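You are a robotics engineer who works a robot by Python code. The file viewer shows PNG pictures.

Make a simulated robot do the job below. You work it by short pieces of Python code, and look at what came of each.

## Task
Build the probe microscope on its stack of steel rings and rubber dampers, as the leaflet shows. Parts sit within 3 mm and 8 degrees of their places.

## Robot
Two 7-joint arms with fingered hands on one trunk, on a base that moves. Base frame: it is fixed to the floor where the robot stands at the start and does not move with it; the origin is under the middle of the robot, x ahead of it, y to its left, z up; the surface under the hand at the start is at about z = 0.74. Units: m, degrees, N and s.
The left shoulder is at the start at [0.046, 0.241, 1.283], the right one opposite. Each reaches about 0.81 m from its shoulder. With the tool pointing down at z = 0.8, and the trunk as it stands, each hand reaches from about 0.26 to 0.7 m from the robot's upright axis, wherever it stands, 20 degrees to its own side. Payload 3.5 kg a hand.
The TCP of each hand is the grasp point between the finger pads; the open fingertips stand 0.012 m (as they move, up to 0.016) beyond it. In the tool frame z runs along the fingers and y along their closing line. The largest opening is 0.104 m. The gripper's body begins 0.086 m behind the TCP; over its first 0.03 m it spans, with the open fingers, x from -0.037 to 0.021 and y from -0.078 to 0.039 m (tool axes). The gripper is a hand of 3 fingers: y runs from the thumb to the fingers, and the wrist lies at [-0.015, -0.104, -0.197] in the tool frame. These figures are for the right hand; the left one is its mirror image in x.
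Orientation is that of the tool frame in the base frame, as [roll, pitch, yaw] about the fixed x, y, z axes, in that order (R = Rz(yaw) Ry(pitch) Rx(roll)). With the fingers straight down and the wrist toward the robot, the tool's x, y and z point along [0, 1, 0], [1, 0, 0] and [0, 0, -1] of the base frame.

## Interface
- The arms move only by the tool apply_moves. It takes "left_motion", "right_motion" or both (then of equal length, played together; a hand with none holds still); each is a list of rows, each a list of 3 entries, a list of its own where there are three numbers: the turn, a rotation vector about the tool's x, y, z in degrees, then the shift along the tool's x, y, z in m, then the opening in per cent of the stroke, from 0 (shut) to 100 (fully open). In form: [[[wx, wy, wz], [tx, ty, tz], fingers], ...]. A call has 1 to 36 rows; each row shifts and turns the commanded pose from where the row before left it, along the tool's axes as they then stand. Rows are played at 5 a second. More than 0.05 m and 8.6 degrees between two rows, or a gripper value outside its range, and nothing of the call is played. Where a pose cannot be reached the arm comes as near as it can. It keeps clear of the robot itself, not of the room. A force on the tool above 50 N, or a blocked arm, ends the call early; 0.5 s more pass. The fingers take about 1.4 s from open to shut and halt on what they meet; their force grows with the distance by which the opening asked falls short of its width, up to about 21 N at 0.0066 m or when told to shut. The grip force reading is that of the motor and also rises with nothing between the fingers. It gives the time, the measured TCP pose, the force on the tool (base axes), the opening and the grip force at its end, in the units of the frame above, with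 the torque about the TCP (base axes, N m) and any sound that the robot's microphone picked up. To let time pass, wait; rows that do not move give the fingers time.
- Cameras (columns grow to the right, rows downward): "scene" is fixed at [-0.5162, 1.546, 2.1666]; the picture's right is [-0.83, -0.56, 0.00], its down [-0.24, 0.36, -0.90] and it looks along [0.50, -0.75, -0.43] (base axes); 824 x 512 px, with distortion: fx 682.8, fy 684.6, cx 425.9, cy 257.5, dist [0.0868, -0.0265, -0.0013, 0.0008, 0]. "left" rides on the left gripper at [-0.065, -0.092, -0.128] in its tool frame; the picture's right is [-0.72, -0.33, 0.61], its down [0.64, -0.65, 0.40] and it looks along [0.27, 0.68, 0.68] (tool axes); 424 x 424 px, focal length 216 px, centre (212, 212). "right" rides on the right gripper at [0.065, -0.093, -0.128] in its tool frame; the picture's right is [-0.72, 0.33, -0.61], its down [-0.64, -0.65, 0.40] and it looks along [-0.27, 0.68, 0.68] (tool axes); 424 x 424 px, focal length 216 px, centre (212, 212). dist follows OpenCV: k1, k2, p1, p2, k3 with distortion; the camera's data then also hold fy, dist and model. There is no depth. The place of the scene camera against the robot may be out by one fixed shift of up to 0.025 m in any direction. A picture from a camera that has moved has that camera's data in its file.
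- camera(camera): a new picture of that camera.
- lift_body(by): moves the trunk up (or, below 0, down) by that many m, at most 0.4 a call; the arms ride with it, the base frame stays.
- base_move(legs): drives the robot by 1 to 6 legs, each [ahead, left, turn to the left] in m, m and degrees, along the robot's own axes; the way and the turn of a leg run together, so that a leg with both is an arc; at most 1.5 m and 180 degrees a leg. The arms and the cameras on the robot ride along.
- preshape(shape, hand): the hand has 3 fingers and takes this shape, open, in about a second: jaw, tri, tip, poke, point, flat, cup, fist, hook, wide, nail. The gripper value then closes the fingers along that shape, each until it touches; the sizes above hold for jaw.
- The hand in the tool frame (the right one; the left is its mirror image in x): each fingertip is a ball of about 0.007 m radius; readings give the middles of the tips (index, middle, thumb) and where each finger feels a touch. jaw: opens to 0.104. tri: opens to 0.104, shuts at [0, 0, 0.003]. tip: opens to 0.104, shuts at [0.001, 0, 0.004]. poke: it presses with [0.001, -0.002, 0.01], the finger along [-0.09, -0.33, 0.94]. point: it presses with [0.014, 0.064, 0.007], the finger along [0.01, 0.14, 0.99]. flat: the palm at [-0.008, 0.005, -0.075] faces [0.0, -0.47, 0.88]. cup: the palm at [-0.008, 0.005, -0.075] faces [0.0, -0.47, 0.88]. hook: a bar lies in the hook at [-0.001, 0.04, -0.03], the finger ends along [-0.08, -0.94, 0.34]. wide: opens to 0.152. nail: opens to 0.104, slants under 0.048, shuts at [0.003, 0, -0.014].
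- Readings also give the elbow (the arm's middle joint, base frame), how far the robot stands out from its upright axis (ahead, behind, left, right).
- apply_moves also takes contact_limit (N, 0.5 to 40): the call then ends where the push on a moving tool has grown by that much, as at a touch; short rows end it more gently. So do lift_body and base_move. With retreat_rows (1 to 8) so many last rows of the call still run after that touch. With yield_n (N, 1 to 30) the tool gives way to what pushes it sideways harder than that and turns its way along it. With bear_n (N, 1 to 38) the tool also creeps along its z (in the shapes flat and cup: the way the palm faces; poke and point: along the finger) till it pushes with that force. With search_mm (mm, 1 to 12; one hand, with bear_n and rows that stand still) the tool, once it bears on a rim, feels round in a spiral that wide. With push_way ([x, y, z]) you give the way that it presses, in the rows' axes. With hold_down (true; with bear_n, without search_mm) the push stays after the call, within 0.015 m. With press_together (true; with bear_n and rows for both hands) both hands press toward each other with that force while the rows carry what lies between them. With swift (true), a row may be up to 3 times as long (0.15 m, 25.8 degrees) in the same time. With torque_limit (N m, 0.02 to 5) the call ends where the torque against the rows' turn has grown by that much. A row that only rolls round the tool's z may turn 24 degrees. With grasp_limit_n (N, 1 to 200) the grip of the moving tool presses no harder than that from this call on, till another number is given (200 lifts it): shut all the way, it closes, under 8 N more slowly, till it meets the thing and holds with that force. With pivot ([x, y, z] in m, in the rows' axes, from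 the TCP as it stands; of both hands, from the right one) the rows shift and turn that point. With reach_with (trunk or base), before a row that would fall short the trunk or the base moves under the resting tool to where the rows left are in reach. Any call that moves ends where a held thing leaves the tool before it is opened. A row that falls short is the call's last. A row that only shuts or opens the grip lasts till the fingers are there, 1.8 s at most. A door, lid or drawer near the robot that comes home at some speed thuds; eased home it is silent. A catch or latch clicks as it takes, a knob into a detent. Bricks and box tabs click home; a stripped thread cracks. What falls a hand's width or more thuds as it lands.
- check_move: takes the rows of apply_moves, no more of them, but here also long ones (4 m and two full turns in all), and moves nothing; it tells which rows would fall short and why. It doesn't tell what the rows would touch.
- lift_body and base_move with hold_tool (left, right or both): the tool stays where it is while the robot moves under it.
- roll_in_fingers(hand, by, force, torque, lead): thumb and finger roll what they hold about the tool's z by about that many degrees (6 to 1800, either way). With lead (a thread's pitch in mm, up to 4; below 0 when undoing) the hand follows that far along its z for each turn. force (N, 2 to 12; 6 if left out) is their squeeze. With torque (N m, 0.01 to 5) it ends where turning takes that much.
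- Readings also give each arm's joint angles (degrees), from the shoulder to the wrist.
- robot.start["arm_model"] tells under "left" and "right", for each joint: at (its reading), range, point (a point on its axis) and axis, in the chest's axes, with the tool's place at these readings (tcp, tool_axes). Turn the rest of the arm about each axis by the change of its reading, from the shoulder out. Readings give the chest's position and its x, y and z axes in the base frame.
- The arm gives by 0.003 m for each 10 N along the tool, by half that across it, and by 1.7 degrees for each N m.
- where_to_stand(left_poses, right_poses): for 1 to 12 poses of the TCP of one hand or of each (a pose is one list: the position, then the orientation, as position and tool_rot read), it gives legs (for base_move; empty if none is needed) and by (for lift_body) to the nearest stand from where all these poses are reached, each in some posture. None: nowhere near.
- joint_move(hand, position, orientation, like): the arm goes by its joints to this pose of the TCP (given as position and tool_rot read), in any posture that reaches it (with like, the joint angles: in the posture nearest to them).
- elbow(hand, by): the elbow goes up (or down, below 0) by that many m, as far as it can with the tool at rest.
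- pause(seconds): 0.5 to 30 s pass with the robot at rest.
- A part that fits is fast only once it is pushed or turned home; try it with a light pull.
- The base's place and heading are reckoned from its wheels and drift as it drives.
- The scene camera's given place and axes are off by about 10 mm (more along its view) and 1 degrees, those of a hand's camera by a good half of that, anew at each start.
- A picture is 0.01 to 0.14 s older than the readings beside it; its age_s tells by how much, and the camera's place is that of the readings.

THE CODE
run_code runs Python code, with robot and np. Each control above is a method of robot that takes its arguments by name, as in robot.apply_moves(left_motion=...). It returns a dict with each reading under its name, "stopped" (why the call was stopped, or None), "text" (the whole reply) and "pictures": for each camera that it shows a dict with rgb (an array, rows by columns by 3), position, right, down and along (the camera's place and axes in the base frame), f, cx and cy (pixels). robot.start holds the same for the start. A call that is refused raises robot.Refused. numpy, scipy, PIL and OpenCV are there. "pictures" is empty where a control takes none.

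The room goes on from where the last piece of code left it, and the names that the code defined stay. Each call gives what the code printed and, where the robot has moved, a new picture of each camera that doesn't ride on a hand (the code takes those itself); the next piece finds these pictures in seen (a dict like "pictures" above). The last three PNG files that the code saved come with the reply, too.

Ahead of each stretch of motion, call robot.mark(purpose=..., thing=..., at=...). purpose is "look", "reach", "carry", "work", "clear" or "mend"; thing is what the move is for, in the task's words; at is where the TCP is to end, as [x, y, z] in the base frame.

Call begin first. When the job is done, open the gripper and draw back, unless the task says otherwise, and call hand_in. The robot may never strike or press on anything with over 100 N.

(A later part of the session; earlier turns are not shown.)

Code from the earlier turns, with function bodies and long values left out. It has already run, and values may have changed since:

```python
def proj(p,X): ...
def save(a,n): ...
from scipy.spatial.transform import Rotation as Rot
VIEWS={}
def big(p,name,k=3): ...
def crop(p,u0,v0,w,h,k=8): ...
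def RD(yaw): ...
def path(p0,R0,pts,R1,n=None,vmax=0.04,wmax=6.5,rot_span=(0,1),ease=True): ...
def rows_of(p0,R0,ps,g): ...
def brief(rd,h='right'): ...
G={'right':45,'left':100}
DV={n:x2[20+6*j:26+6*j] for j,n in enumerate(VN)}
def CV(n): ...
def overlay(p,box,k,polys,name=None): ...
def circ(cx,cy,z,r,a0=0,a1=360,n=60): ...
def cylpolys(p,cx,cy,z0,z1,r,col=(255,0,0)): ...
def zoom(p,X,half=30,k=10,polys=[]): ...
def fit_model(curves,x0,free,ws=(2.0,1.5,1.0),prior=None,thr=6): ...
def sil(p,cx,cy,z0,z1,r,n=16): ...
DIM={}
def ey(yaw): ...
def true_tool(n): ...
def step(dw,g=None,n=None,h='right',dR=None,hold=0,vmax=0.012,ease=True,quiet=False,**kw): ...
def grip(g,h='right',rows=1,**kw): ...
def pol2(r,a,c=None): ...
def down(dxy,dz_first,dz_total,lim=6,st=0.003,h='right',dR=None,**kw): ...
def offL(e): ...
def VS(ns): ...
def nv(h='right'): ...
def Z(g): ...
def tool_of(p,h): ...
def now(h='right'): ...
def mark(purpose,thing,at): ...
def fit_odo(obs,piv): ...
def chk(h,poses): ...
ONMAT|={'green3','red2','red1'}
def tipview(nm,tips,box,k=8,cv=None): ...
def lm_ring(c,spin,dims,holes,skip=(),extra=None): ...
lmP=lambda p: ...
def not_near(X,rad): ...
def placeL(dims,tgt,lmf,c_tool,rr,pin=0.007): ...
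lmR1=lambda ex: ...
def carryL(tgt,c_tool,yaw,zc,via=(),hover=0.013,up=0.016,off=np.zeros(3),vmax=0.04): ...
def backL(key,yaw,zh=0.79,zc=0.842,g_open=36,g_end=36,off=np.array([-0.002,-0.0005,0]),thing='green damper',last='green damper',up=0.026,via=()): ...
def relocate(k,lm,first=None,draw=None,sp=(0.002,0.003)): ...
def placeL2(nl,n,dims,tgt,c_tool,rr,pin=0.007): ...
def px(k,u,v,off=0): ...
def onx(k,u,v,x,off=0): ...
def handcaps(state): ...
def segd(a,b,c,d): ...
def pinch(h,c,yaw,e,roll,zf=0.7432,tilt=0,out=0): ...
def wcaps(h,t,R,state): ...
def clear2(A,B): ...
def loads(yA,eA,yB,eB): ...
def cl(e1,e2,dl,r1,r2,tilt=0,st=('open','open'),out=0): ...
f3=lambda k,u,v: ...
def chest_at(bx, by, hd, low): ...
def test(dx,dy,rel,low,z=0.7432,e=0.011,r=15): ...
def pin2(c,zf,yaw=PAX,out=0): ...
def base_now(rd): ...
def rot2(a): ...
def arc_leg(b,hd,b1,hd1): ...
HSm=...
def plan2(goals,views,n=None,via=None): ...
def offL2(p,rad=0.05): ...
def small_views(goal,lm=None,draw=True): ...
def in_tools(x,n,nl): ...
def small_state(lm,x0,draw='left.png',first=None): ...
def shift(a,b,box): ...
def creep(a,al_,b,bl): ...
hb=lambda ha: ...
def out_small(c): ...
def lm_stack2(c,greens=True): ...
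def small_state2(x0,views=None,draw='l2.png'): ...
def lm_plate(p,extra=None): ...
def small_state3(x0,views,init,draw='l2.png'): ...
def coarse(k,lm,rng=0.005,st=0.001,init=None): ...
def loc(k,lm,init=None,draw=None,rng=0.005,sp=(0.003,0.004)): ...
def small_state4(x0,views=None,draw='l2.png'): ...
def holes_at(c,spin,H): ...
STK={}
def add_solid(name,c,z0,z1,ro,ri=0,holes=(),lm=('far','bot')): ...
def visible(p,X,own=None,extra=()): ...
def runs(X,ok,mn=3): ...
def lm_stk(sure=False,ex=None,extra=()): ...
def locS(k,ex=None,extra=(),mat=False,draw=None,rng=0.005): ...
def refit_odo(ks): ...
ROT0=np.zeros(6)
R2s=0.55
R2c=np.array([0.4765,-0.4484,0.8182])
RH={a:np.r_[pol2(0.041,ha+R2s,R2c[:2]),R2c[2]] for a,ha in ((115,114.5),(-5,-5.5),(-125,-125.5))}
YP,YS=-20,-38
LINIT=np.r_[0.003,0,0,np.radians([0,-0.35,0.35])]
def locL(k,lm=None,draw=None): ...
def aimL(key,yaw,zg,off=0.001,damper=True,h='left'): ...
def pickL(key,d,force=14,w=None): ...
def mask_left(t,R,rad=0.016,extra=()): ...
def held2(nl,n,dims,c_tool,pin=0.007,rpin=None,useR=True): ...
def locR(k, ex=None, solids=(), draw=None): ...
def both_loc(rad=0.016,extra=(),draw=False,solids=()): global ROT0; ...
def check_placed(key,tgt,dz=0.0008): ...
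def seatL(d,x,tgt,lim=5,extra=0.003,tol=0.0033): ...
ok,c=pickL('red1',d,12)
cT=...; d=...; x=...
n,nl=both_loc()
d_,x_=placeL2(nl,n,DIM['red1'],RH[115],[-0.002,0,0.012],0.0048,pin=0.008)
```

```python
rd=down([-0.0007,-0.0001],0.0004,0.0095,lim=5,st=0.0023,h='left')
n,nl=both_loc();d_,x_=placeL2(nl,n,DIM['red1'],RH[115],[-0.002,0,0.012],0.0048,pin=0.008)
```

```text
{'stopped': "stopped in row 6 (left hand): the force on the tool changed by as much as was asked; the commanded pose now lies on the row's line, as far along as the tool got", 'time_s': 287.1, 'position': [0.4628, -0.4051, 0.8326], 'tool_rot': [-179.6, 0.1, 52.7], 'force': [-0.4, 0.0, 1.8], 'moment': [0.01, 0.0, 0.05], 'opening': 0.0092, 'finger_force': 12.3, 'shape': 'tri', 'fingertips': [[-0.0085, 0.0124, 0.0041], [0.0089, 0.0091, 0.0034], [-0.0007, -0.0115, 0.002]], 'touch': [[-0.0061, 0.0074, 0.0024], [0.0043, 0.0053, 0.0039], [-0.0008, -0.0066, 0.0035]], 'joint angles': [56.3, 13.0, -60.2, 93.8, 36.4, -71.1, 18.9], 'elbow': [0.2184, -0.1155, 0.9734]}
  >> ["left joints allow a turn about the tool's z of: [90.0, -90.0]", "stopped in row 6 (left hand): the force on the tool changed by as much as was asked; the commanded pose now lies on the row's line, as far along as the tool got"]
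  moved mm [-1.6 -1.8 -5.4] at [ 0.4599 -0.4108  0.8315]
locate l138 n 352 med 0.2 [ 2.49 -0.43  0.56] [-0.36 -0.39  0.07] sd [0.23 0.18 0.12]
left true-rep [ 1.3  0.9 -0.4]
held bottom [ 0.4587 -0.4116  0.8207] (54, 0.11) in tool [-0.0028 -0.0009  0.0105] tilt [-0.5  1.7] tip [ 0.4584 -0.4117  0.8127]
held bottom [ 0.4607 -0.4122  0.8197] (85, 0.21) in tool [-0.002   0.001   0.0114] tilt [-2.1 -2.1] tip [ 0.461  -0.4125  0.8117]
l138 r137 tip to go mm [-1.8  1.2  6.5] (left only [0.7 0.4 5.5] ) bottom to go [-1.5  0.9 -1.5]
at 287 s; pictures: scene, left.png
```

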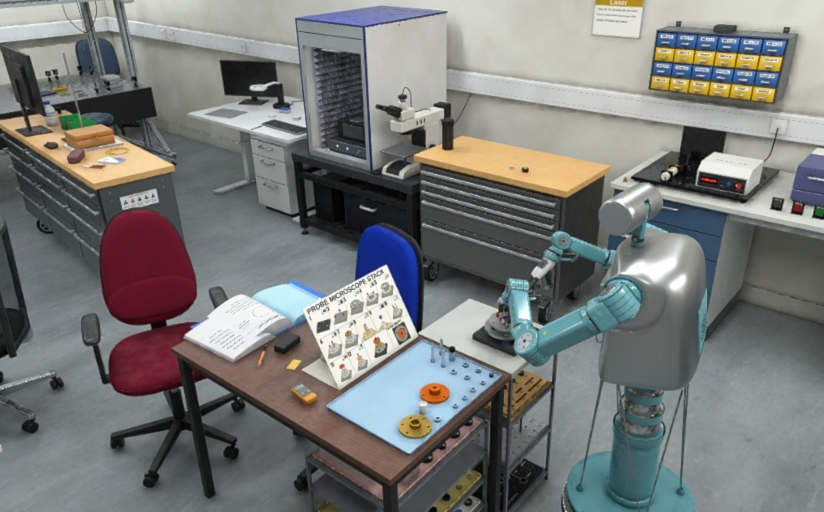

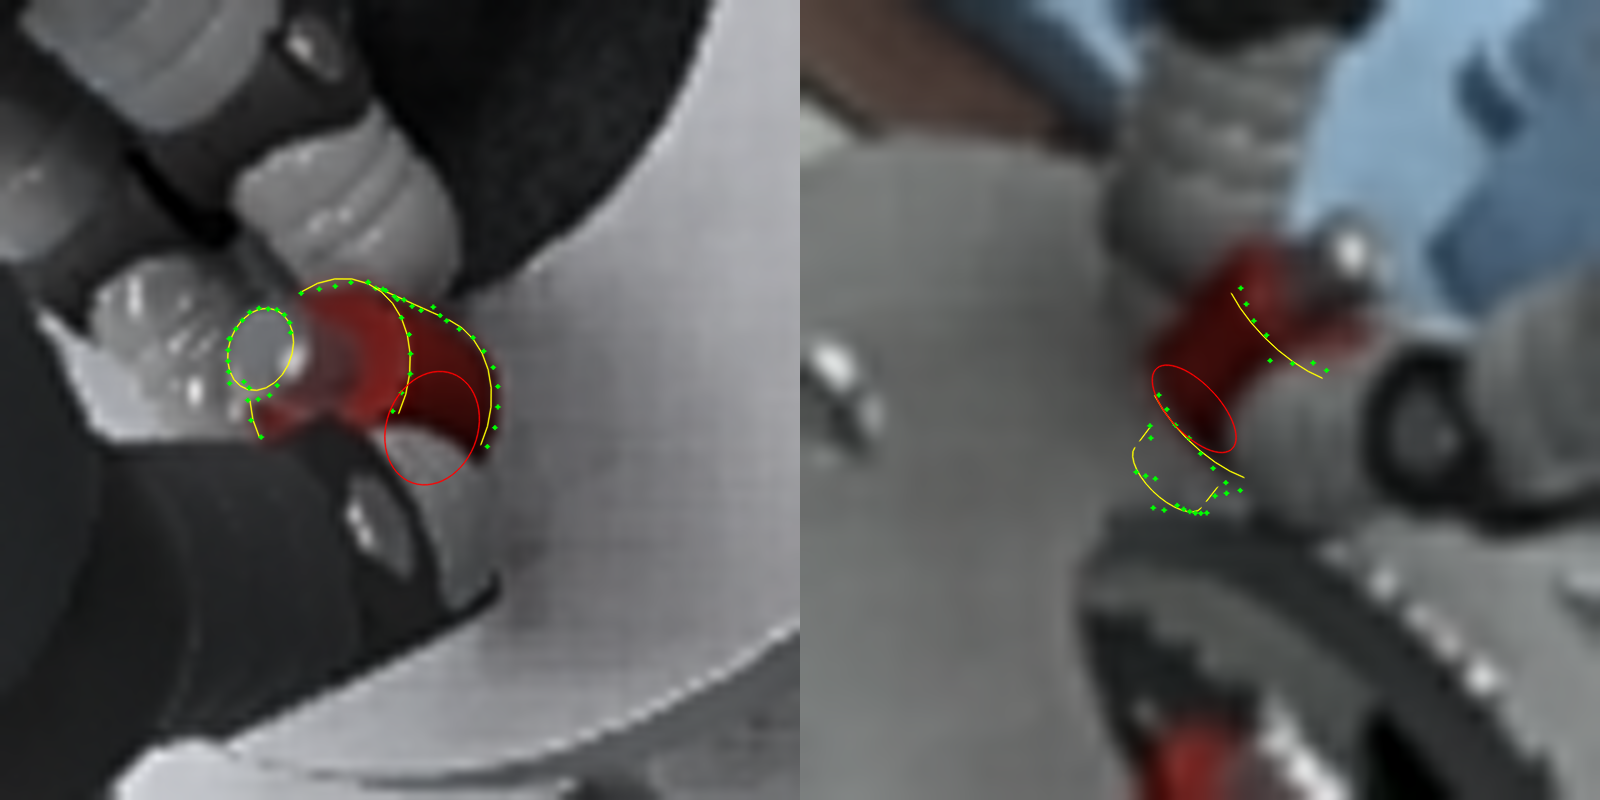

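```python
add_solid('r115',RH[115],RH[-5][2]+0.0016,RH[-5][2]+0.0134,0.0079,lm=('s1','s2','bot','far'))
STK['small']['holes']=holes_at(R2c,R2s,[HSm[i] for i in (0,1,2)])
YB=38;cB=DIM['brhub'][:2]
t_=chk('left',[((0.46,-0.41,0.865),-38),((0.465,-0.2,0.865),-12),((0.47,0.0,0.86),15),((*cB,0.80),YB),((*cB,0.765),YB),((*cB,0.83),YB),((0.474,0.0,0.88),12),((0.476,-0.22,0.885),-20),((0.476,-0.448,0.885),YB-91.1),((0.476,-0.448,0.853),YB-91.1)])
if 'every row' in t_:
    rd=backL('brhub',YB,zh=0.79,zc=0.862,g_open=32,g_end=52,off=np.array([-0.005,-0.003,0]),thing='brass stage',last='red damper')
    nl=nv('left');locL(nl,draw='left.png');n=nv();locR(n)
    HBr=[(0.041,-33.8,0.0048),(0.041,86.2,0.0048),(0.041,-153.8,0.0048),(0.040,-93.8,0.0038),(0.040,26.2,0.0038),(0.040,146.2,0.0038)]
    print(true_tool(nl)[0]-now('left')[0])
    p=CV(n);save(zoom(p,R2c+[0,0,0.01],45,10,sum([cylpolys(p,*STK[k]['c'],STK[k]['z0'],STK[k]['z1'],0.0079,(255,255,0)) for k in ('r115','r-5','r-125')],[])),'right.png')
```

```text
left every row is in reach
left fingertips at the last pose, as now bent (base frame): [[0.48, -0.457, 0.849], [0.493, -0.443, 0.849], [0.473, -0.432, 0.851]]
{'stopped': None, 'time_s': 294.0, 'position': [0.468, 0.1753, 0.7903], 'tool_rot': [179.9, 0.4, 128.2], 'force': [0.6, 0.3, 0.2], 'moment': [0.01, -0.01, 0.03], 'opening': 0.053, 'finger_force': 0.0, 'shape': 'tri', 'fingertips': [[-0.0085, 0.0333, 0.004], [0.0096, 0.035, 0.0039], [0.0, -0.0348, 0.0027]], 'joint angles': [45.4, 50.7, -30.5, 64.4, 36.9, -55.3, 35.2], 'elbow': [0.1092, 0.0506, 1.0182]}
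  >> ["left joints allow a turn about the tool's z of: [50.0, -70.0]"]
  err mm [ 0.9  1.2 -0.6]
locate l139 n 103 med 0.11 [-0.1   4.28 -0.51] [-0.31  0.01  0.07] sd [0.38 0.6  0.27]
[0.00414221 0.00294769 0.00103913]
at 294 s; pictures: scene, left.png, right.png
```

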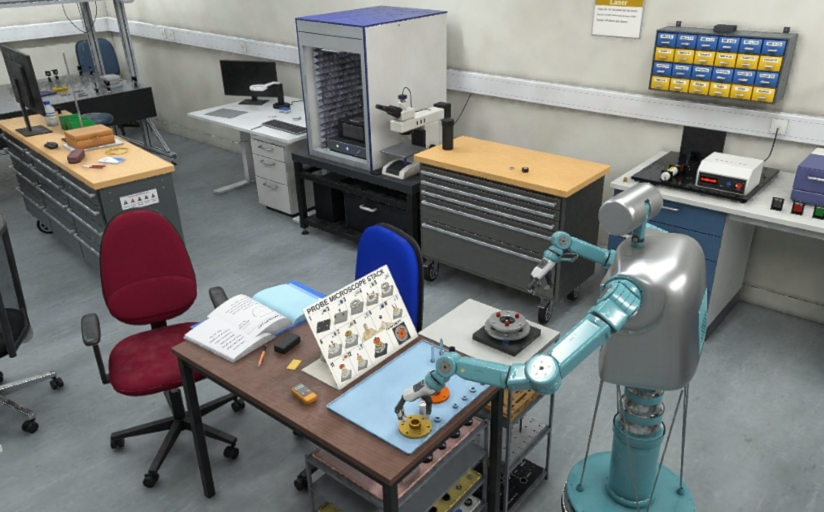

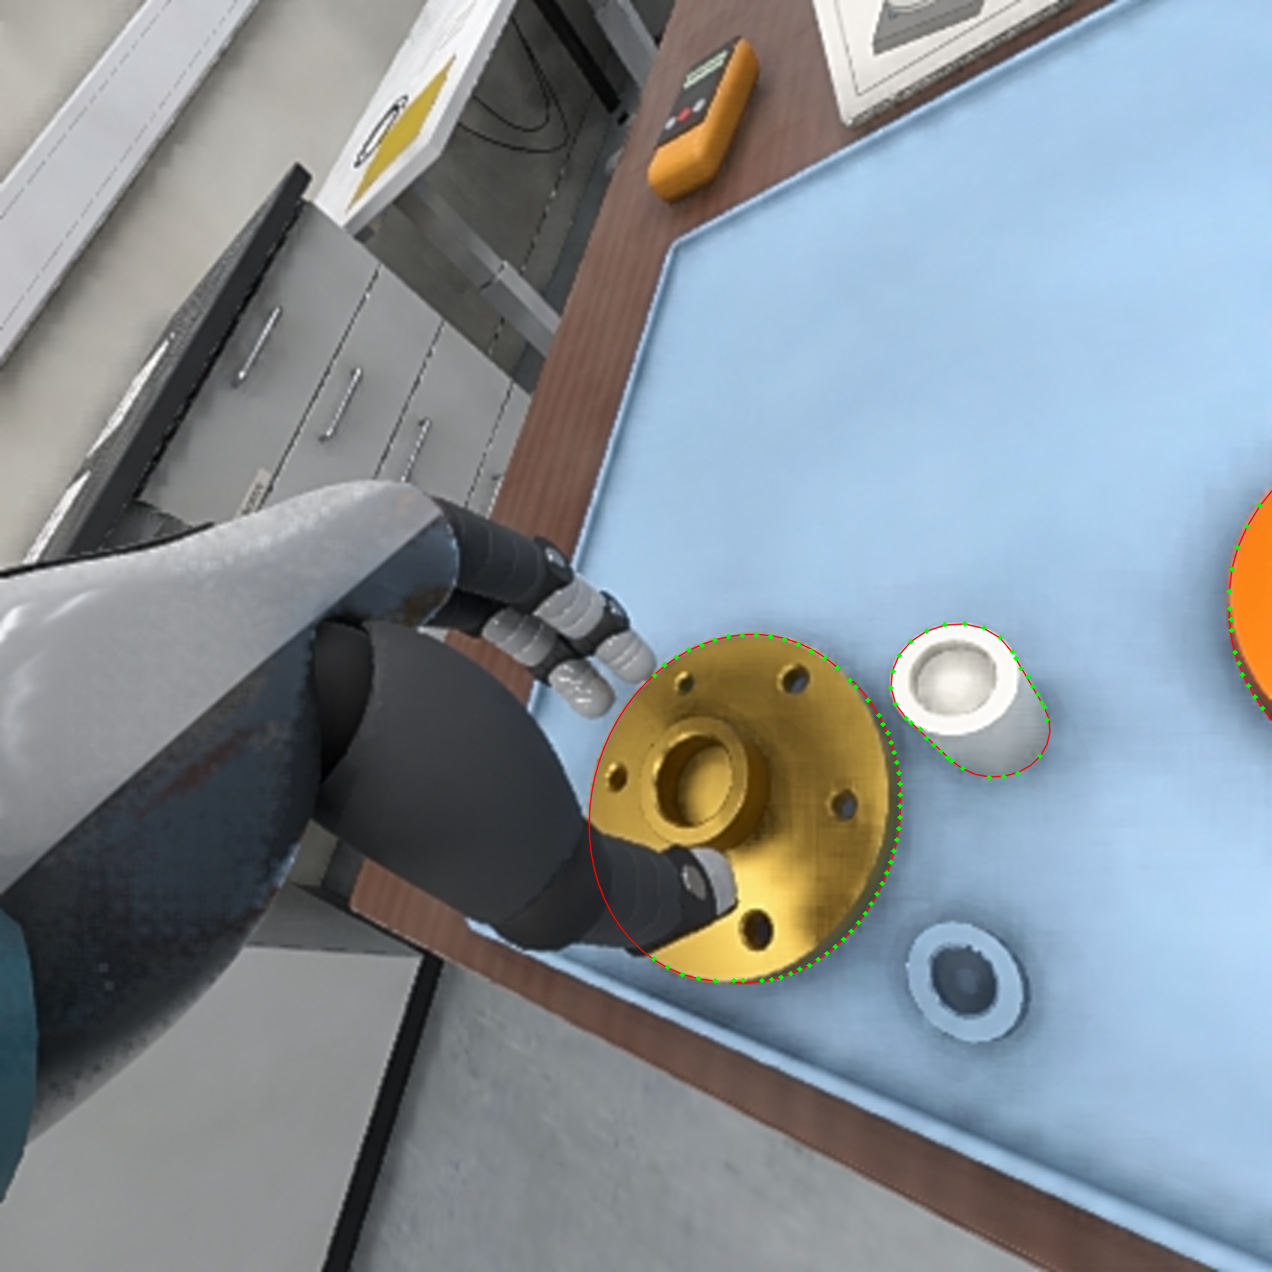

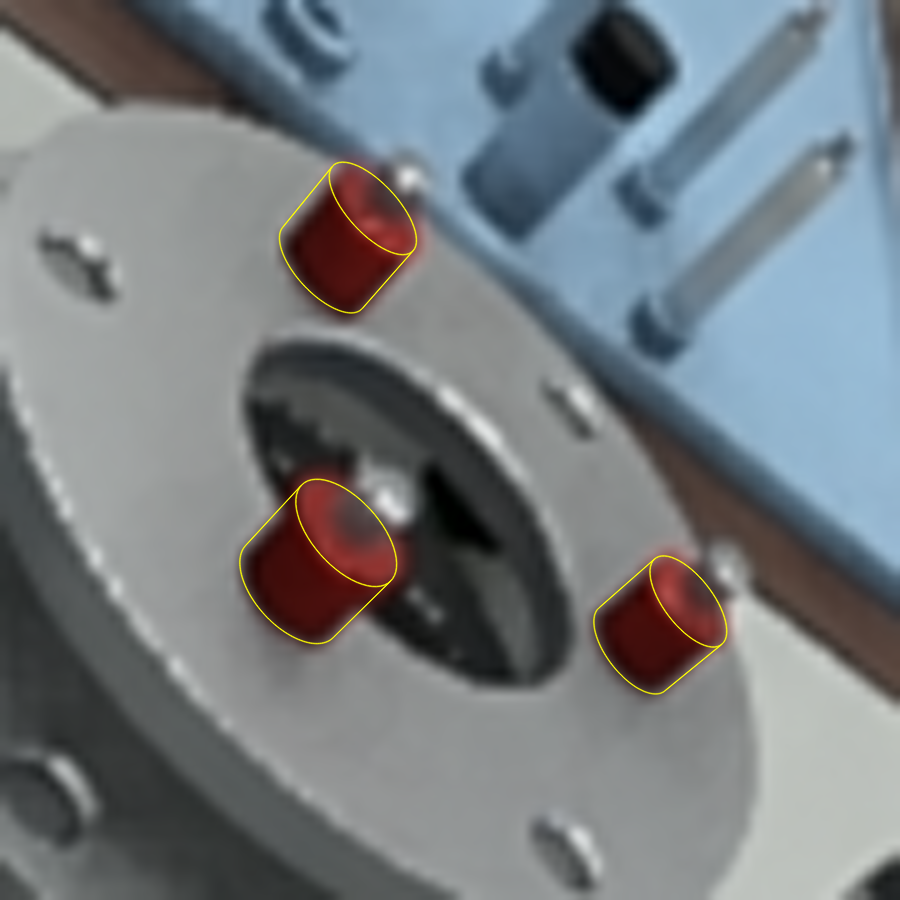

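```python
p=CV(nl);zb=DIM['brass'][3]
def circ_fit(p,x0,free=(0,1,3),ws=(2,1.2,1),a0=0,a1=360):
    x,st_,E=fit_model(lambda x:[(p,p['rgb'],circ(x[0],x[1],x[2],x[3],a0,a1,n=36),0,None)],np.array(x0,float),list(free),ws=ws,prior=np.array([.003]*len(free)));return x,st_
pol=[]
for hr,ha,r_ in HBr:
    x,st_=circ_fit(p,np.r_[pol2(hr,ha,DIM['brass'][:2]),zb,r_]);v=x[:2]-DIM['brass'][:2];print(ha,round(np.linalg.norm(v),4),round(np.degrees(np.arctan2(v[1],v[0])),1),round(x[3],4),st_);pol.append((proj(p,circ(*x)),(255,0,0)))
for nm,x0 in (('hub bore',np.r_[cB,0.767,0.0143]),('hub',np.r_[cB,0.767,0.018]),('recess',np.r_[DIM['tube'][:2],0.7792,0.009])):
    x,st_=circ_fit(p,x0);print(nm,np.round(x,4),st_);pol.append((proj(p,circ(*x)),(0,0,255)))
x,st_=circ_fit(p,np.r_[cB,0.7535,0.0136],free=(2,),ws=(3,2,1),a0=0,a1=150);print('floor',np.round(x,4),st_);pol.append((proj(p,circ(*x,0,150)),(0,255,0)))
overlay(p,(185,195,180,140),8,pol,'left.png')
t,R=true_tool(nl);tg=np.r_[cB,0.7662]-0.0008*ey(YB);print(np.round((tg-t)*1000,1),np.round(Rot.from_matrix(R@RD(YB).T).as_rotvec(degrees=True),2))
```

```text
-33.8 0.0414 -34.8 0.0045 (36, 0.08)
86.2 0.0406 86.8 0.0042 (36, 0.13)
-153.8 0.0411 -154.0 0.0052 (35, 0.09)
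-93.8 0.0409 -93.9 0.0037 (36, 0.2)
26.2 0.0396 26.3 0.0031 (36, 0.07)
146.2 0.0381 146.9 0.0043 (14, 0.13)
hub bore [0.4736 0.1718 0.767  0.0135] (36, 0.21)
hub [0.4742 0.1722 0.767  0.0188] (36, 0.13)
recess [0.495  0.0981 0.7792 0.0089] (36, 0.14)
floor [0.474  0.1723 0.7542 0.0136] (34, 0.14)
[  0.3  -0.9 -24.3] [-0.01 -0.48 -0.33]
at 294 s; pictures: left.png
```

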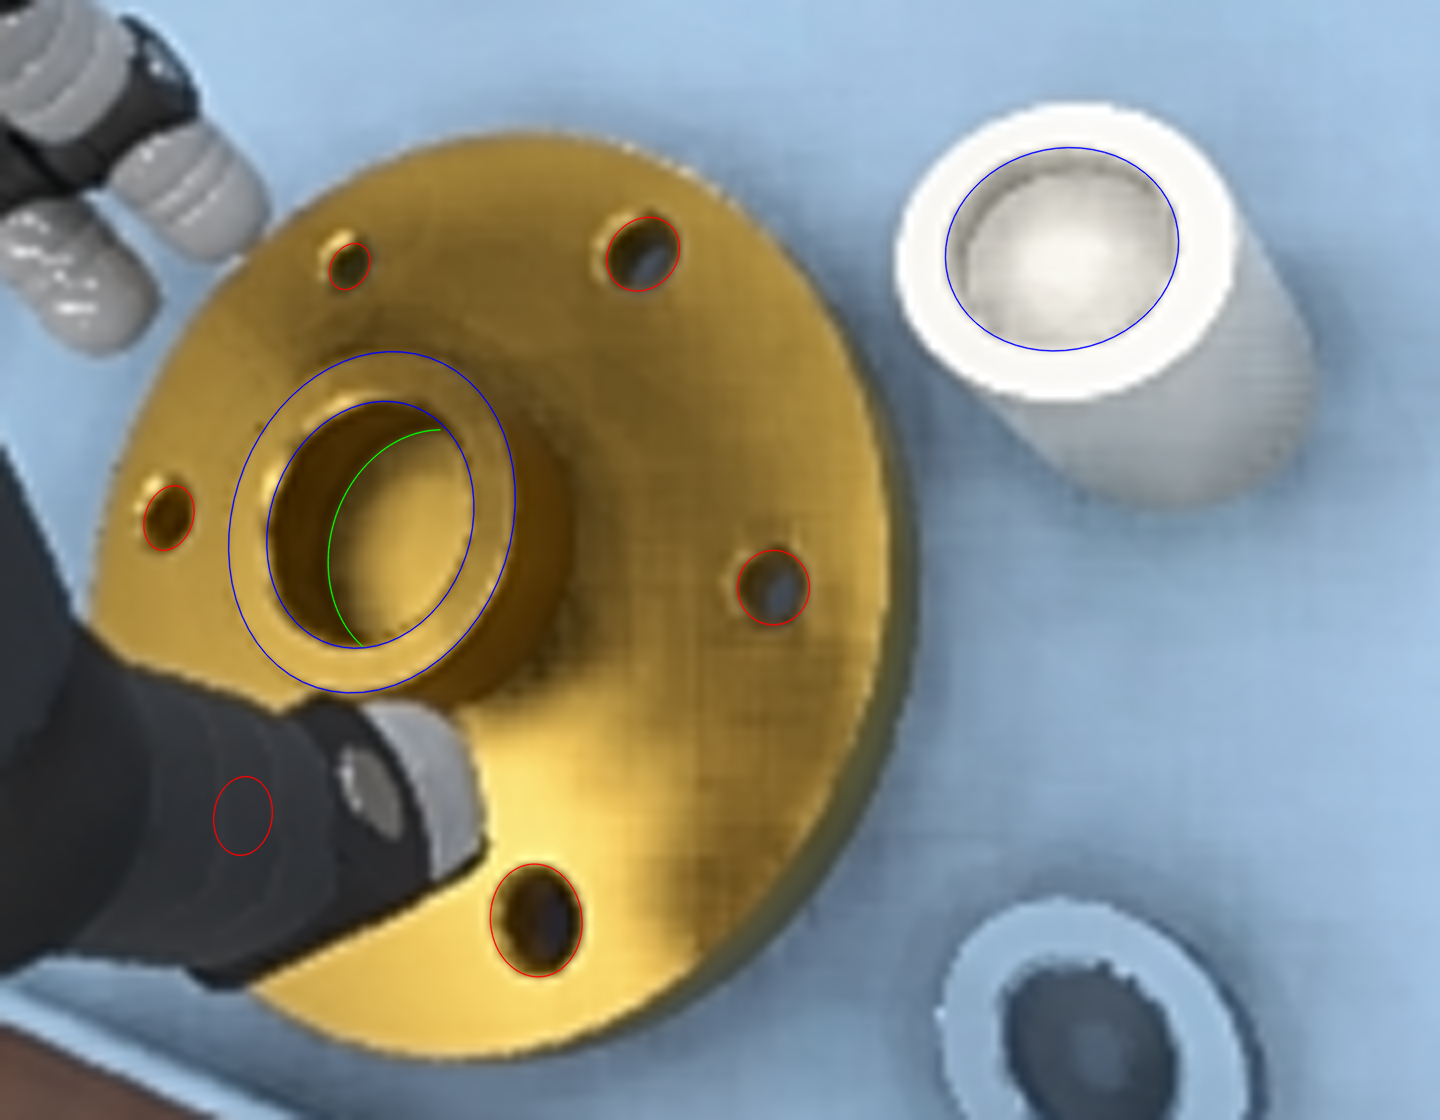

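```python
d=tg-t;p0,R0=now('left');rv=Rot.from_matrix(RD(YB)@R.T).as_rotvec()
ps=[(p0+d*np.array([a,a,b_]),Rot.from_rotvec(rv*a).as_matrix()@R0) for a,b_ in [(.7,.3),(1,.72),(1,1)]]
rd=robot.apply_moves(left_motion=rows_of(p0,R0,ps,52)+[Z(52)]+[Z(0)]*3,grasp_limit_n=200);G['left']=0;brief(rd,'left')
nb0=nv('left');locL(nb0)
if rd['left_finger_force']>18 and all(q is not None for q in rd['left_touch']):
    mark('carry','brass stage',np.r_[R2c[:2],0.8545])
    rd=step([[0,0,0.008]],h='left',n=4,hold=3)
    ONMAT.discard('brass');nb1=nv('left');locL(nb1)
    def brass_cu(vs):
        def cu(x):
            Rr=Rot.from_rotvec([x[3],x[4],0]).as_matrix()@Rot.from_rotvec([0,0,x[5]]).as_matrix();c=x[:3];out=[]
            for p,mf in vs:
                q={'position':Rr.T@(p['position']-c)};S_=sil(q,0,0,-0.0097,0,0.0519,50)
                cs=[S_['far'],S_['bot']]+[circ(*pol2(hr,ha,np.zeros(2)),-0.0003,r_,n=16) for hr,ha,r_ in HBr]+[circ(0,0,0.0134,0.0138,n=30)]
                out+=[(p,p['rgb'],X@Rr.T+c,0,mf) for X in cs]
            return out
        return cu
    save(np.hstack([crop(CV(k),170,170,150,150,6) for k in (nb0,nb1)]),'left.png')
    print(true_tool(nb0)[0],true_tool(nb1)[0])
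```

```text
{'stopped': None, 'time_s': 296.1, 'position': [0.4683, 0.1738, 0.7682], 'tool_rot': [-180.0, -0.2, 128.8], 'force': [-0.8, 0.4, 2.4], 'mean force': [0.49, 0.2, 0.71], 'moment': [-0.07, 0.07, -0.02], 'opening': 0.0354, 'finger_force': 0.1, 'shape': 'tri', 'fingertips': [[-0.0085, 0.0255, 0.0031], [0.0089, 0.0259, 0.004], [0.0, -0.0251, 0.0035]], 'touch': [[-0.0058, 0.0201, 0.0037], [0.006, 0.0196, 0.0039], [-0.0038, -0.0279, 0.0125]], 'joint angles': [44.8, 48.5, -31.1, 61.0, 34.8, -52.5, 35.7], 'elbow': [0.1131, 0.042, 1.0056]}
  >> ["left joints allow a turn about the tool's z of: [40.0, -60.0]"]
locate l141 n 97 med 0.12 [1.41 3.87 1.1 ] [-0.3   0.06  0.12] sd [0.31 0.42 0.22]
at 296 s; pictures: scene
```

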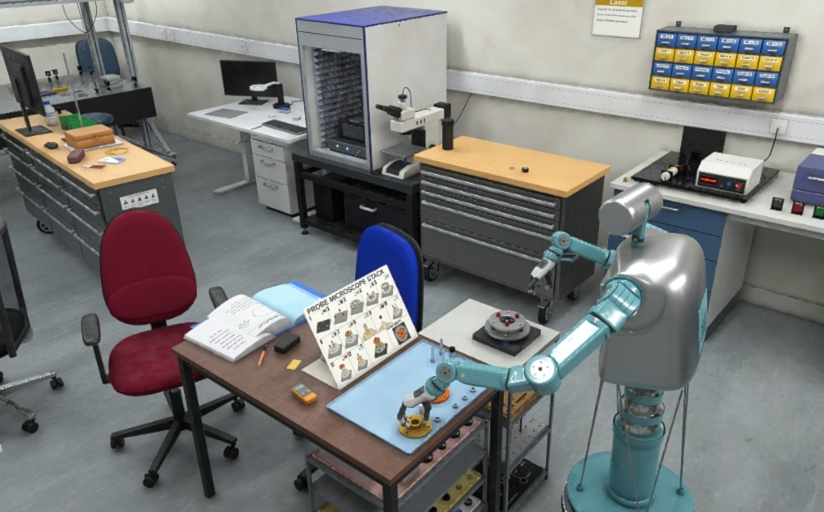

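```python
rd=grip(0,'left',2)
nb0=nv('left');locL(nb0)
def brass_cu(vs,hub=True):
    def cu(x):
        Rr=Rot.from_rotvec([x[3],x[4],0]).as_matrix()@Rot.from_rotvec([0,0,x[5]]).as_matrix();c=x[:3];out=[]
        for p,mf in vs:
            q={'position':Rr.T@(p['position']-c)};S_=sil(q,0,0,-0.0097,0,0.0519,50)
            cs=[S_['far'],S_['bot']]+[circ(*pol2(hr,ha,np.zeros(2)),-0.0003,r_,n=16) for hr,ha,r_ in HBr]
            out+=[(p,p['rgb'],X@Rr.T+c,0,mf) for X in cs]
        return out
    return cu
if rd['left_finger_force']>18 and all(q is not None for q in rd['left_touch']):
    mark('carry','brass stage',np.r_[R2c[:2],0.8545])
    rd=step([[0,0,0.008]],h='left',n=4,hold=3)
    ONMAT.discard('brass');nb1=nv('left');locL(nb1)
    save(np.hstack([crop(CV(k),170,170,150,150,6) for k in (nb0,nb1)]),'left.png')
    print(true_tool(nb0)[0],true_tool(nb1)[0])
```

```text
{'stopped': None, 'time_s': 297.0, 'position': [0.468, 0.1737, 0.7679], 'tool_rot': [-179.7, -0.2, 128.8], 'force': [-2.0, 0.0, 2.7], 'mean force': [-0.94, -0.37, 2.78], 'moment': [-0.04, 0.06, -0.02], 'opening': 0.0304, 'finger_force': 20.9, 'shape': 'tri', 'fingertips': [[-0.009, 0.0233, 0.0039], [0.0094, 0.0238, 0.0034], [0.0003, -0.0216, 0.003]], 'touch': [[-0.0069, 0.0201, 0.004], [0.0075, 0.0201, 0.0042], [-0.0014, -0.0176, 0.0045]], 'joint angles': [45.0, 48.4, -31.1, 60.7, 35.1, -52.6, 35.4], 'elbow': [0.1154, 0.0433, 1.0079]}
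  >> ["left joints allow a turn about the tool's z of: [40.0, -60.0]"]
locate l142 n 99 med 0.11 [1.3  2.83 0.55] [-0.28  0.01  0.09] sd [0.3  0.45 0.23]
{'stopped': None, 'time_s': 298.5, 'position': [0.4688, 0.1754, 0.7718], 'tool_rot': [-179.8, -0.3, 128.8], 'force': [0.2, -0.2, -8.1], 'mean force': [0.06, 0.19, -7.27], 'moment': [-0.02, 0.03, -0.01], 'opening': 0.0296, 'finger_force': 20.6, 'shape': 'tri', 'fingertips': [[-0.009, 0.0233, 0.0039], [0.0094, 0.0238, 0.0034], [0.0003, -0.0216, 0.003]], 'touch': [[-0.0069, 0.0202, 0.0037], [0.0076, 0.0198, 0.004], [-0.0012, -0.0164, 0.0029]], 'joint angles': [45.1, 48.8, -31.0, 61.6, 35.1, -53.4, 35.6], 'elbow': [0.1122, 0.0436, 1.01]}
  >> ["left joints allow a turn about the tool's z of: [50.0, -60.0]"]
  at [0.4718 0.1686 0.7705] err mm [ 1.3  0.2 -3.7] rot err [ 0.09 -0.04  0.1 ]
locate l143 n 44 med 0.13 [1.9  3.43 0.29] [0.03 0.   0.18] sd [0.45 0.62 0.29]
[0.47256976 0.171499   0.76614864] [0.47358276 0.17208155 0.77017851]
at 299 s; pictures: scene, left.png
```

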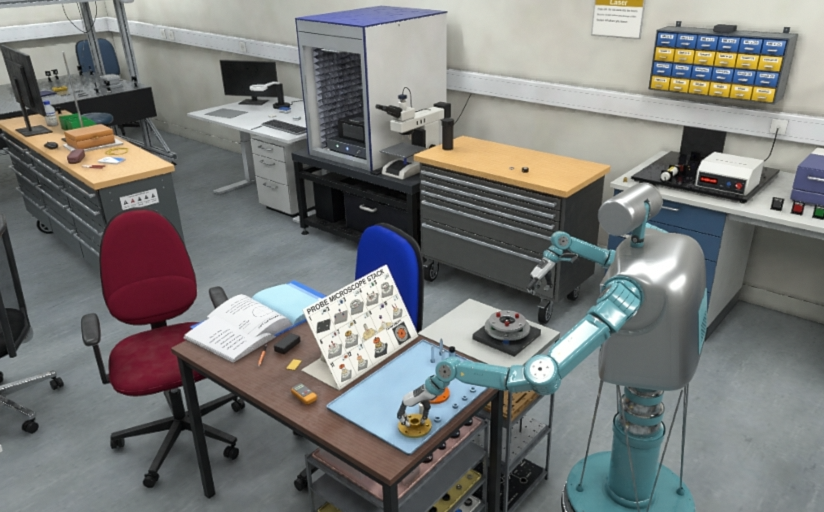

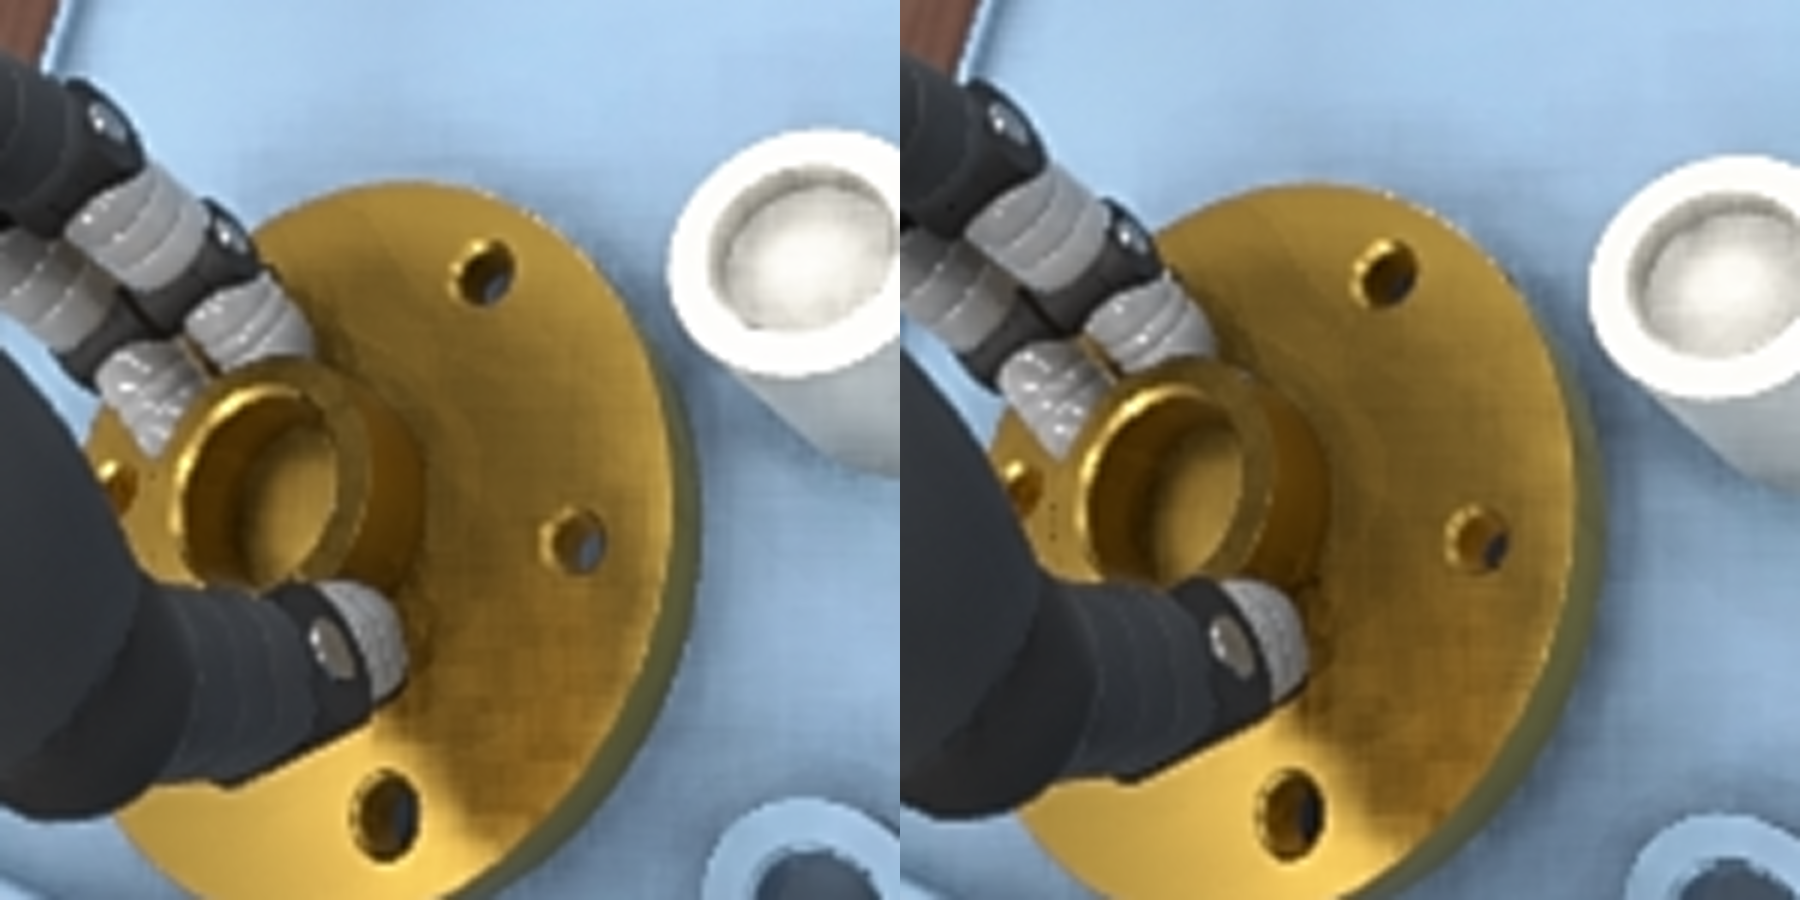

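```python
rd=robot.pause(seconds=1.5);nb2=nv('left');sh=[shift(nb1,nb2,bx) for bx in ((240,204,22,22),(222,294,24,24))];print(sh,rd['left_mean force'])
DV[nb2]=DV[nb1].copy();locL(nb2)
t,R=true_tool(nb2)
xB,st_,E=fit_model(brass_cu(VS([nb2])),np.r_[t+R@[0,0.0015,0.0133],0,0,0],range(6),ws=(3,2,1.2,1),thr=10,prior=np.array([.001,.001,.0007,.01,.01,.05]))
cBt=R.T@(xB[:3]-t);print('brass',np.round(xB[:3],4),np.round(np.degrees(xB[3:]),2),st_,'in tool',np.round(cBt,4))
RP={a:np.r_[STK['r%d'%a]['c'],0.8405] for a in (115,-5,-125)}
B3c=np.r_[np.mean([RP[a][:2] for a in RP],0),0.8420];B3s=np.mean([(np.degrees(np.arctan2(*(RP[a][:2]-B3c[:2])[::-1]))-a+180)%360-180 for a in RP])+(-5+33.8)-120;print(B3c,B3s)
if np.abs(sh).max()<0.25:
    p0,R0=now('left');turn=B3s-np.degrees(xB[5]);Q=Rot.from_rotvec([0,0,turn],degrees=True).as_matrix();R1=Q@R0
    end=B3c+[0,0,0.0145]-(Q@R)@cBt+[-0.001,-0.001,0]
    first=[(p0+[0,0,z],R0) for z in (0.005,0.016,0.031)]
    ps=first+path(first[-1][0],R0,[p0+[0,-0.012,0.06],np.array([0.472,0.07,0.868]),np.array([0.473,-0.2,0.886]),np.array([0.475,-0.39,0.888]),end],R1,vmax=0.036,rot_span=(0.08,0.92))+[(end,R1)]
    print(len(ps),end)
    mark('carry','brass stage',B3c-(Q@R)@cBt)
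    rd=robot.apply_moves(left_motion=rows_of(p0,R0,ps,0));brief(rd,'left');print(np.round((now('left')[0]-end)*1000,1))
    n=nv();nl=nv('left');big(CV(n),'right.png');big(CV(nl),'left.png')
```

```text
[array([0.01, 0.06], dtype=float32), array([-0.04,  0.  ], dtype=float32)] [0.14, -0.01, -7.7]
locate l144 n 43 med 0.14 [2.3  3.79 0.28] [ 0.   -0.09  0.3 ] sd [0.47 0.6  0.3 ]
brass [0.476  0.1734 0.7555] [ 0.71 -0.03 -0.37] (117, 0.24) in tool [-0.0001  0.0022  0.0145]
[ 0.4767     -0.44833333  0.842     ] -90.97355392157418
28 [ 0.47445737 -0.44750265  0.87104971]
{'stopped': None, 'time_s': 305.8, 'position': [0.4752, -0.4408, 0.8752], 'tool_rot': [-179.7, -0.1, 38.2], 'force': [-0.4, -0.6, -7.7], 'moment': [0.03, 0.02, 0.01], 'opening': 0.0295, 'finger_force': 21.0, 'shape': 'tri', 'fingertips': [[-0.009, 0.0233, 0.0039], [0.0094, 0.0238, 0.0034], [0.0003, -0.0216, 0.003]], 'touch': [[-0.0072, 0.0203, 0.004], [0.0074, 0.02, 0.0048], [-0.0005, -0.0161, 0.004]], 'joint angles': [63.5, 7.1, -58.6, 86.1, 48.7, -72.2, 2.8], 'elbow': [0.2469, -0.1429, 1.0014]}
  >> ["left joints allow a turn about the tool's z of: [70.0, -100.0]"]
[-3.2 -0.1  1.8]
at 306 s; pictures: scene, right.png, left.png
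```

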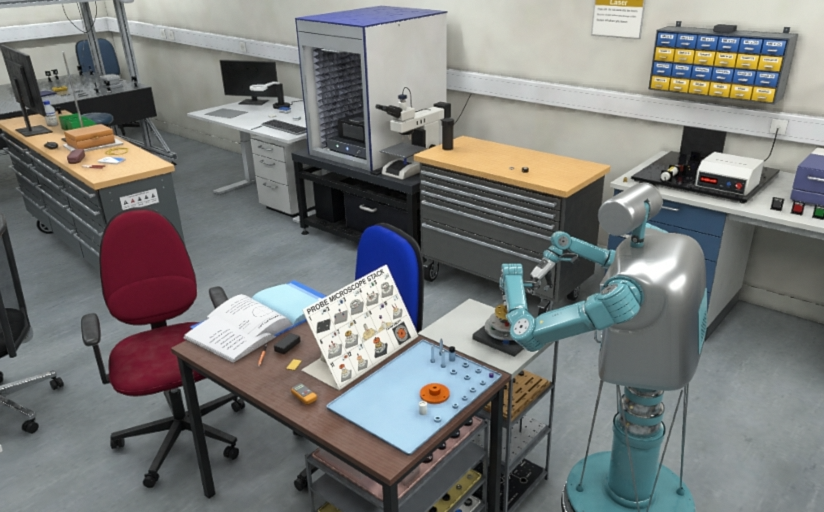

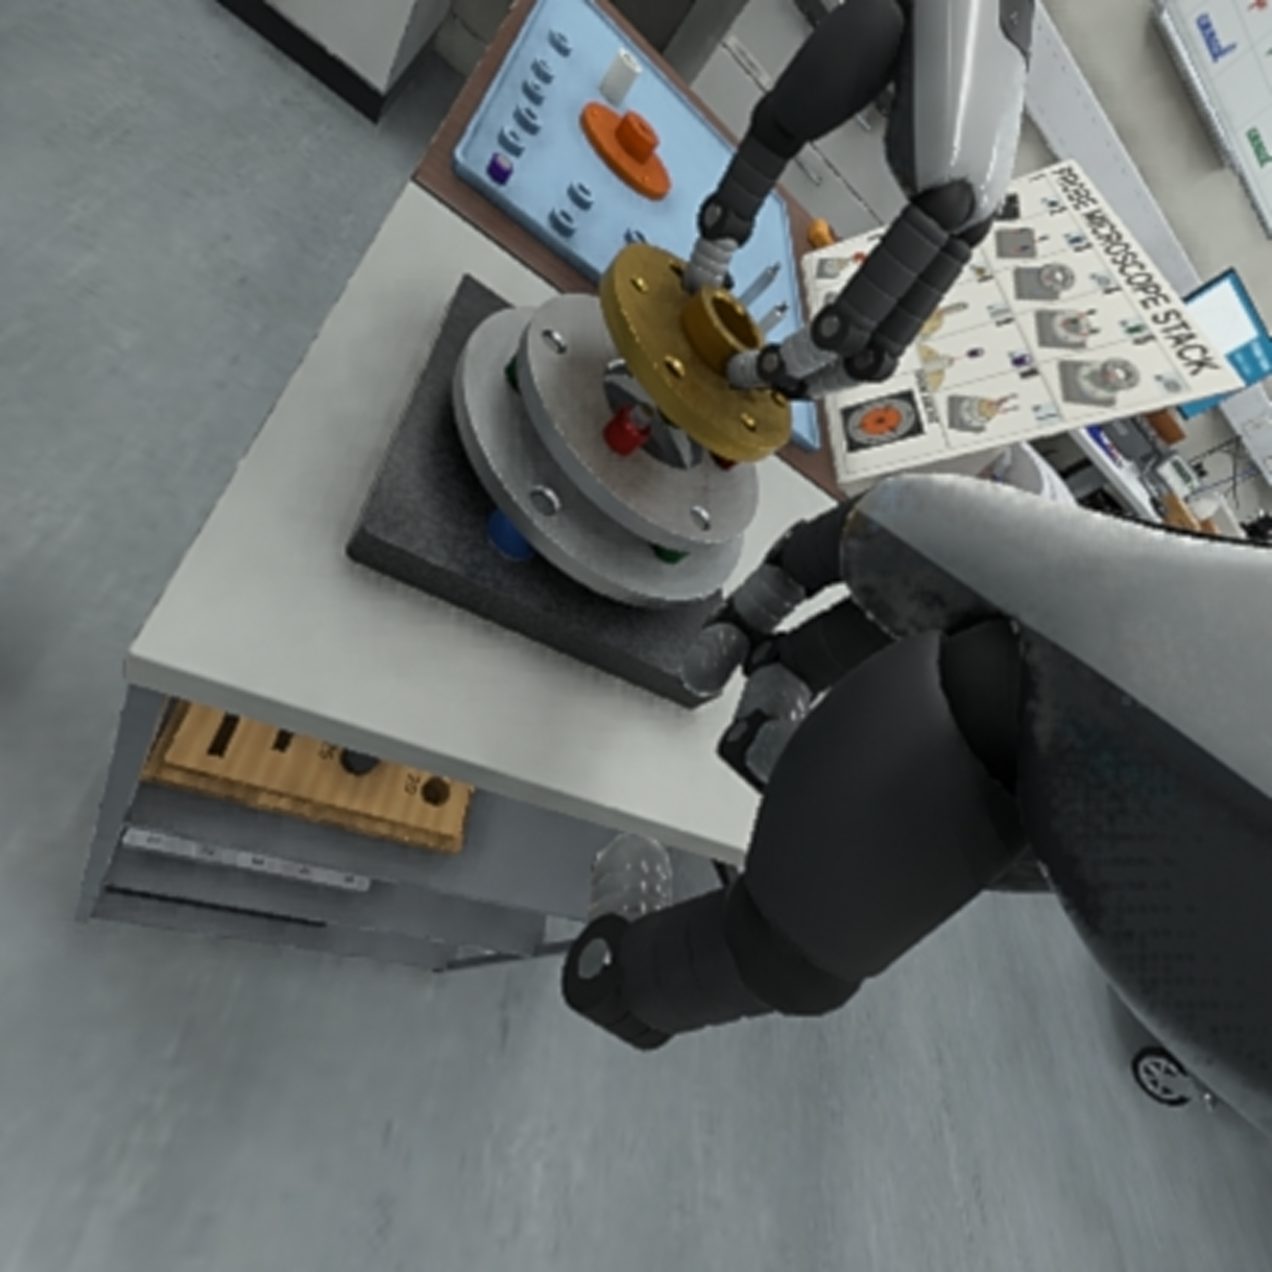

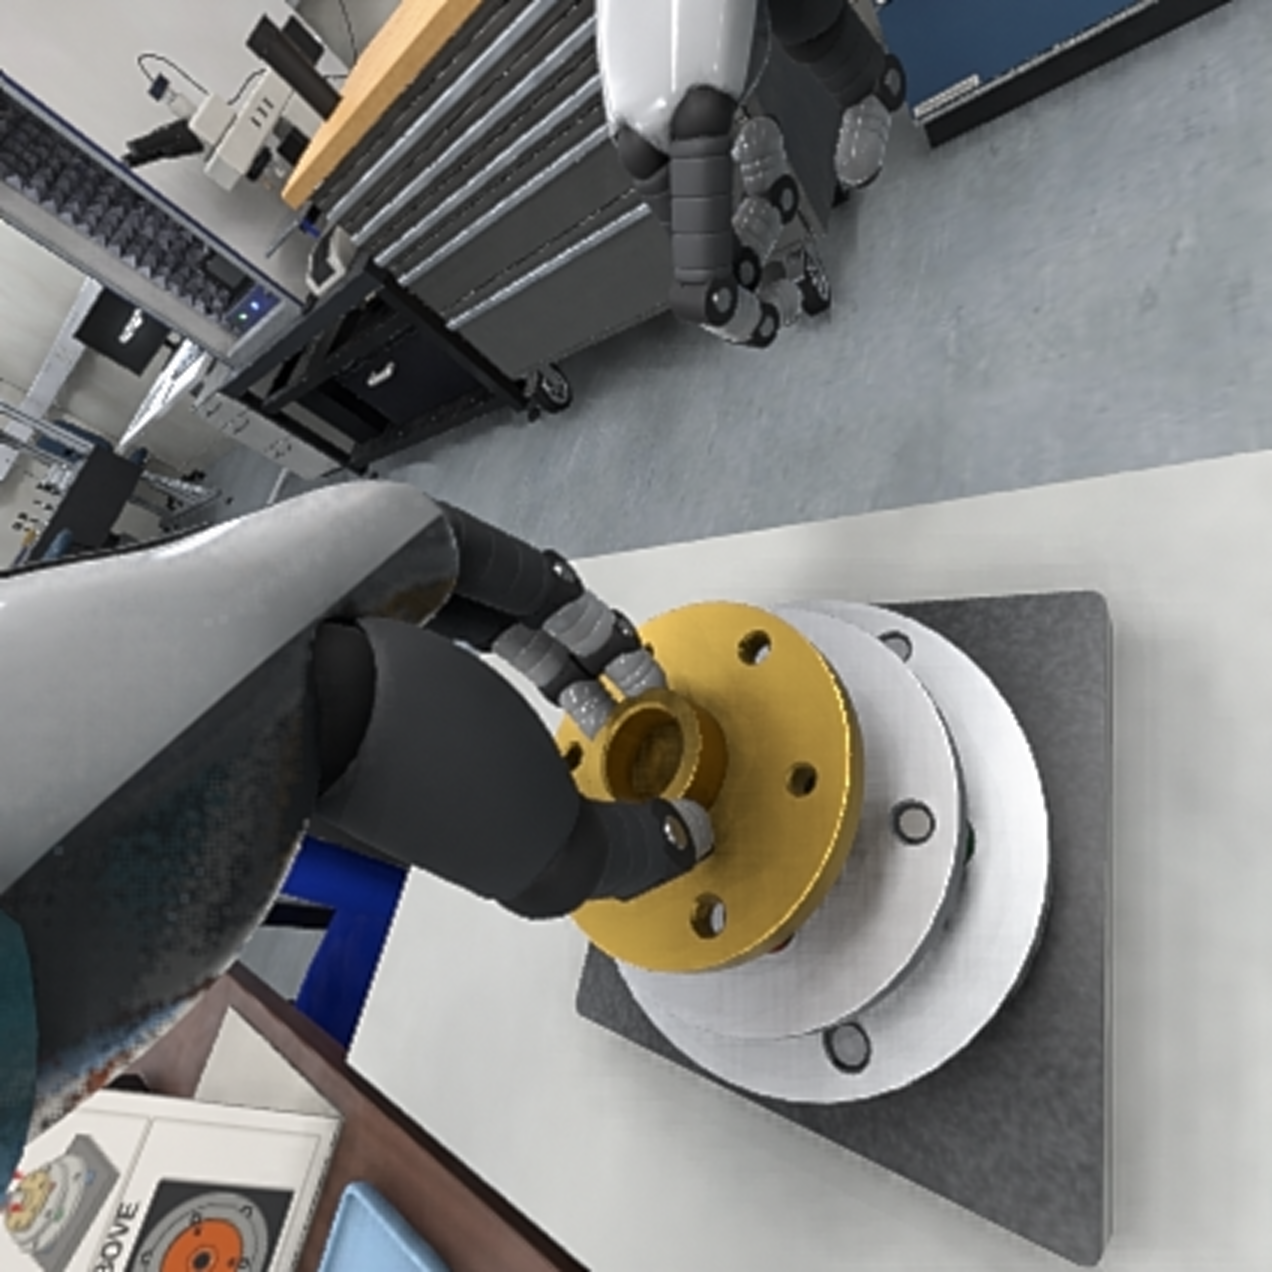

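```python
def disc_state(cu_f,cin,spin0,tgt,tspin,ro,th,views=None,hubh=0.014):
    n,nl=views or (nv(),nv('left'));t0,R0=tool_of(VIEWS[nl],'left');c0=t0+R0@cin
    sol=[('held',dict(c=c0[:2],z0=c0[2]-th-0.002,z1=c0[2]+0.002,ro=ro+0.002,ri=0)),('hub',dict(c=c0[:2],z0=c0[2],z1=c0[2]+hubh,ro=0.02,ri=0))]
    ex=mask_left(t0,R0,0.016)
    global ROT0
    ROT0=LINIT*[0,0,0,1,1,1]*0.5;locS(nl,ex,sol,draw='l2.png');ROT0=np.zeros(6);locR(n,ex,sol)
    t,R=true_tool(nl);pl,pr=CV(nl),CV(n)
    exR=mask_left(t,R,0.02,extra=[([0,0.024,0.003],[0,0.05,-0.04],0.017),([0,-0.024,0.003],[0,-0.05,-0.03],0.012)])(pr)
    out=[]
    for vs in ([(pl,offL)],[(pl,offL),(pr,exR)]):
        cu=cu_f(vs);x,st_,E=fit_model(cu,np.r_[t+R@cin,0,0,np.radians(spin0)],range(6),ws=(3,2,1.2,1),thr=10,prior=np.array([.001,.001,.001,.02,.02,.05]))
        print(len(vs),np.round(x[:3],4),np.round(np.degrees(x[3:]),2),st_,'in tool',np.round(R.T@(x[:3]-t),4),'to go mm',np.round((tgt-x[:3])*1000,1),'spin',round(tspin-np.degrees(x[5]),2))
    pol={'l':[],'r':[]}
    for c_,(e,nr,ok) in zip(cu(x),E):
        k=c_[0]['cam'][0];pol[k].append((proj(c_[0],c_[2]),(255,0,0)));pol[k]+=[(q,(0,255,0)) for q in e[ok]]
    save(np.hstack([zoom(pl,x[:3],75,6,pol['l']),zoom(pr,x[:3],45,10,pol['r'])]),'left.png')
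    return x,n,nl
xB,n,nl=disc_state(brass_cu,cBt,B3s,B3c,B3s,0.052,0.0097,(n,nl))
```

```text
locate l146 n 242 med 0.14 [ 2.78 -3.58  0.07] [-0.76 -0.1   0.19] sd [0.25 0.27 0.14]
right camera moved [-0.12 -0.3 ]
locate r145 n 509 med 0.23 [ 1.57 -0.73 -0.82] [0.05 0.18 0.28] sd [0.24 0.25 0.29]
1 [ 0.4725 -0.4471  0.8597] [ -0.65   0.75 -90.79] (117, 0.2) in tool [-0.0008  0.0019  0.0142] to go mm [  4.2  -1.2 -17.7] spin -0.18
2 [ 0.4724 -0.4471  0.8601] [ -0.41   1.02 -90.57] (229, 0.28) in tool [-0.0009  0.0018  0.0138] to go mm [  4.3  -1.3 -18.1] spin -0.41
at 306 s; pictures: l2.png, left.png
```

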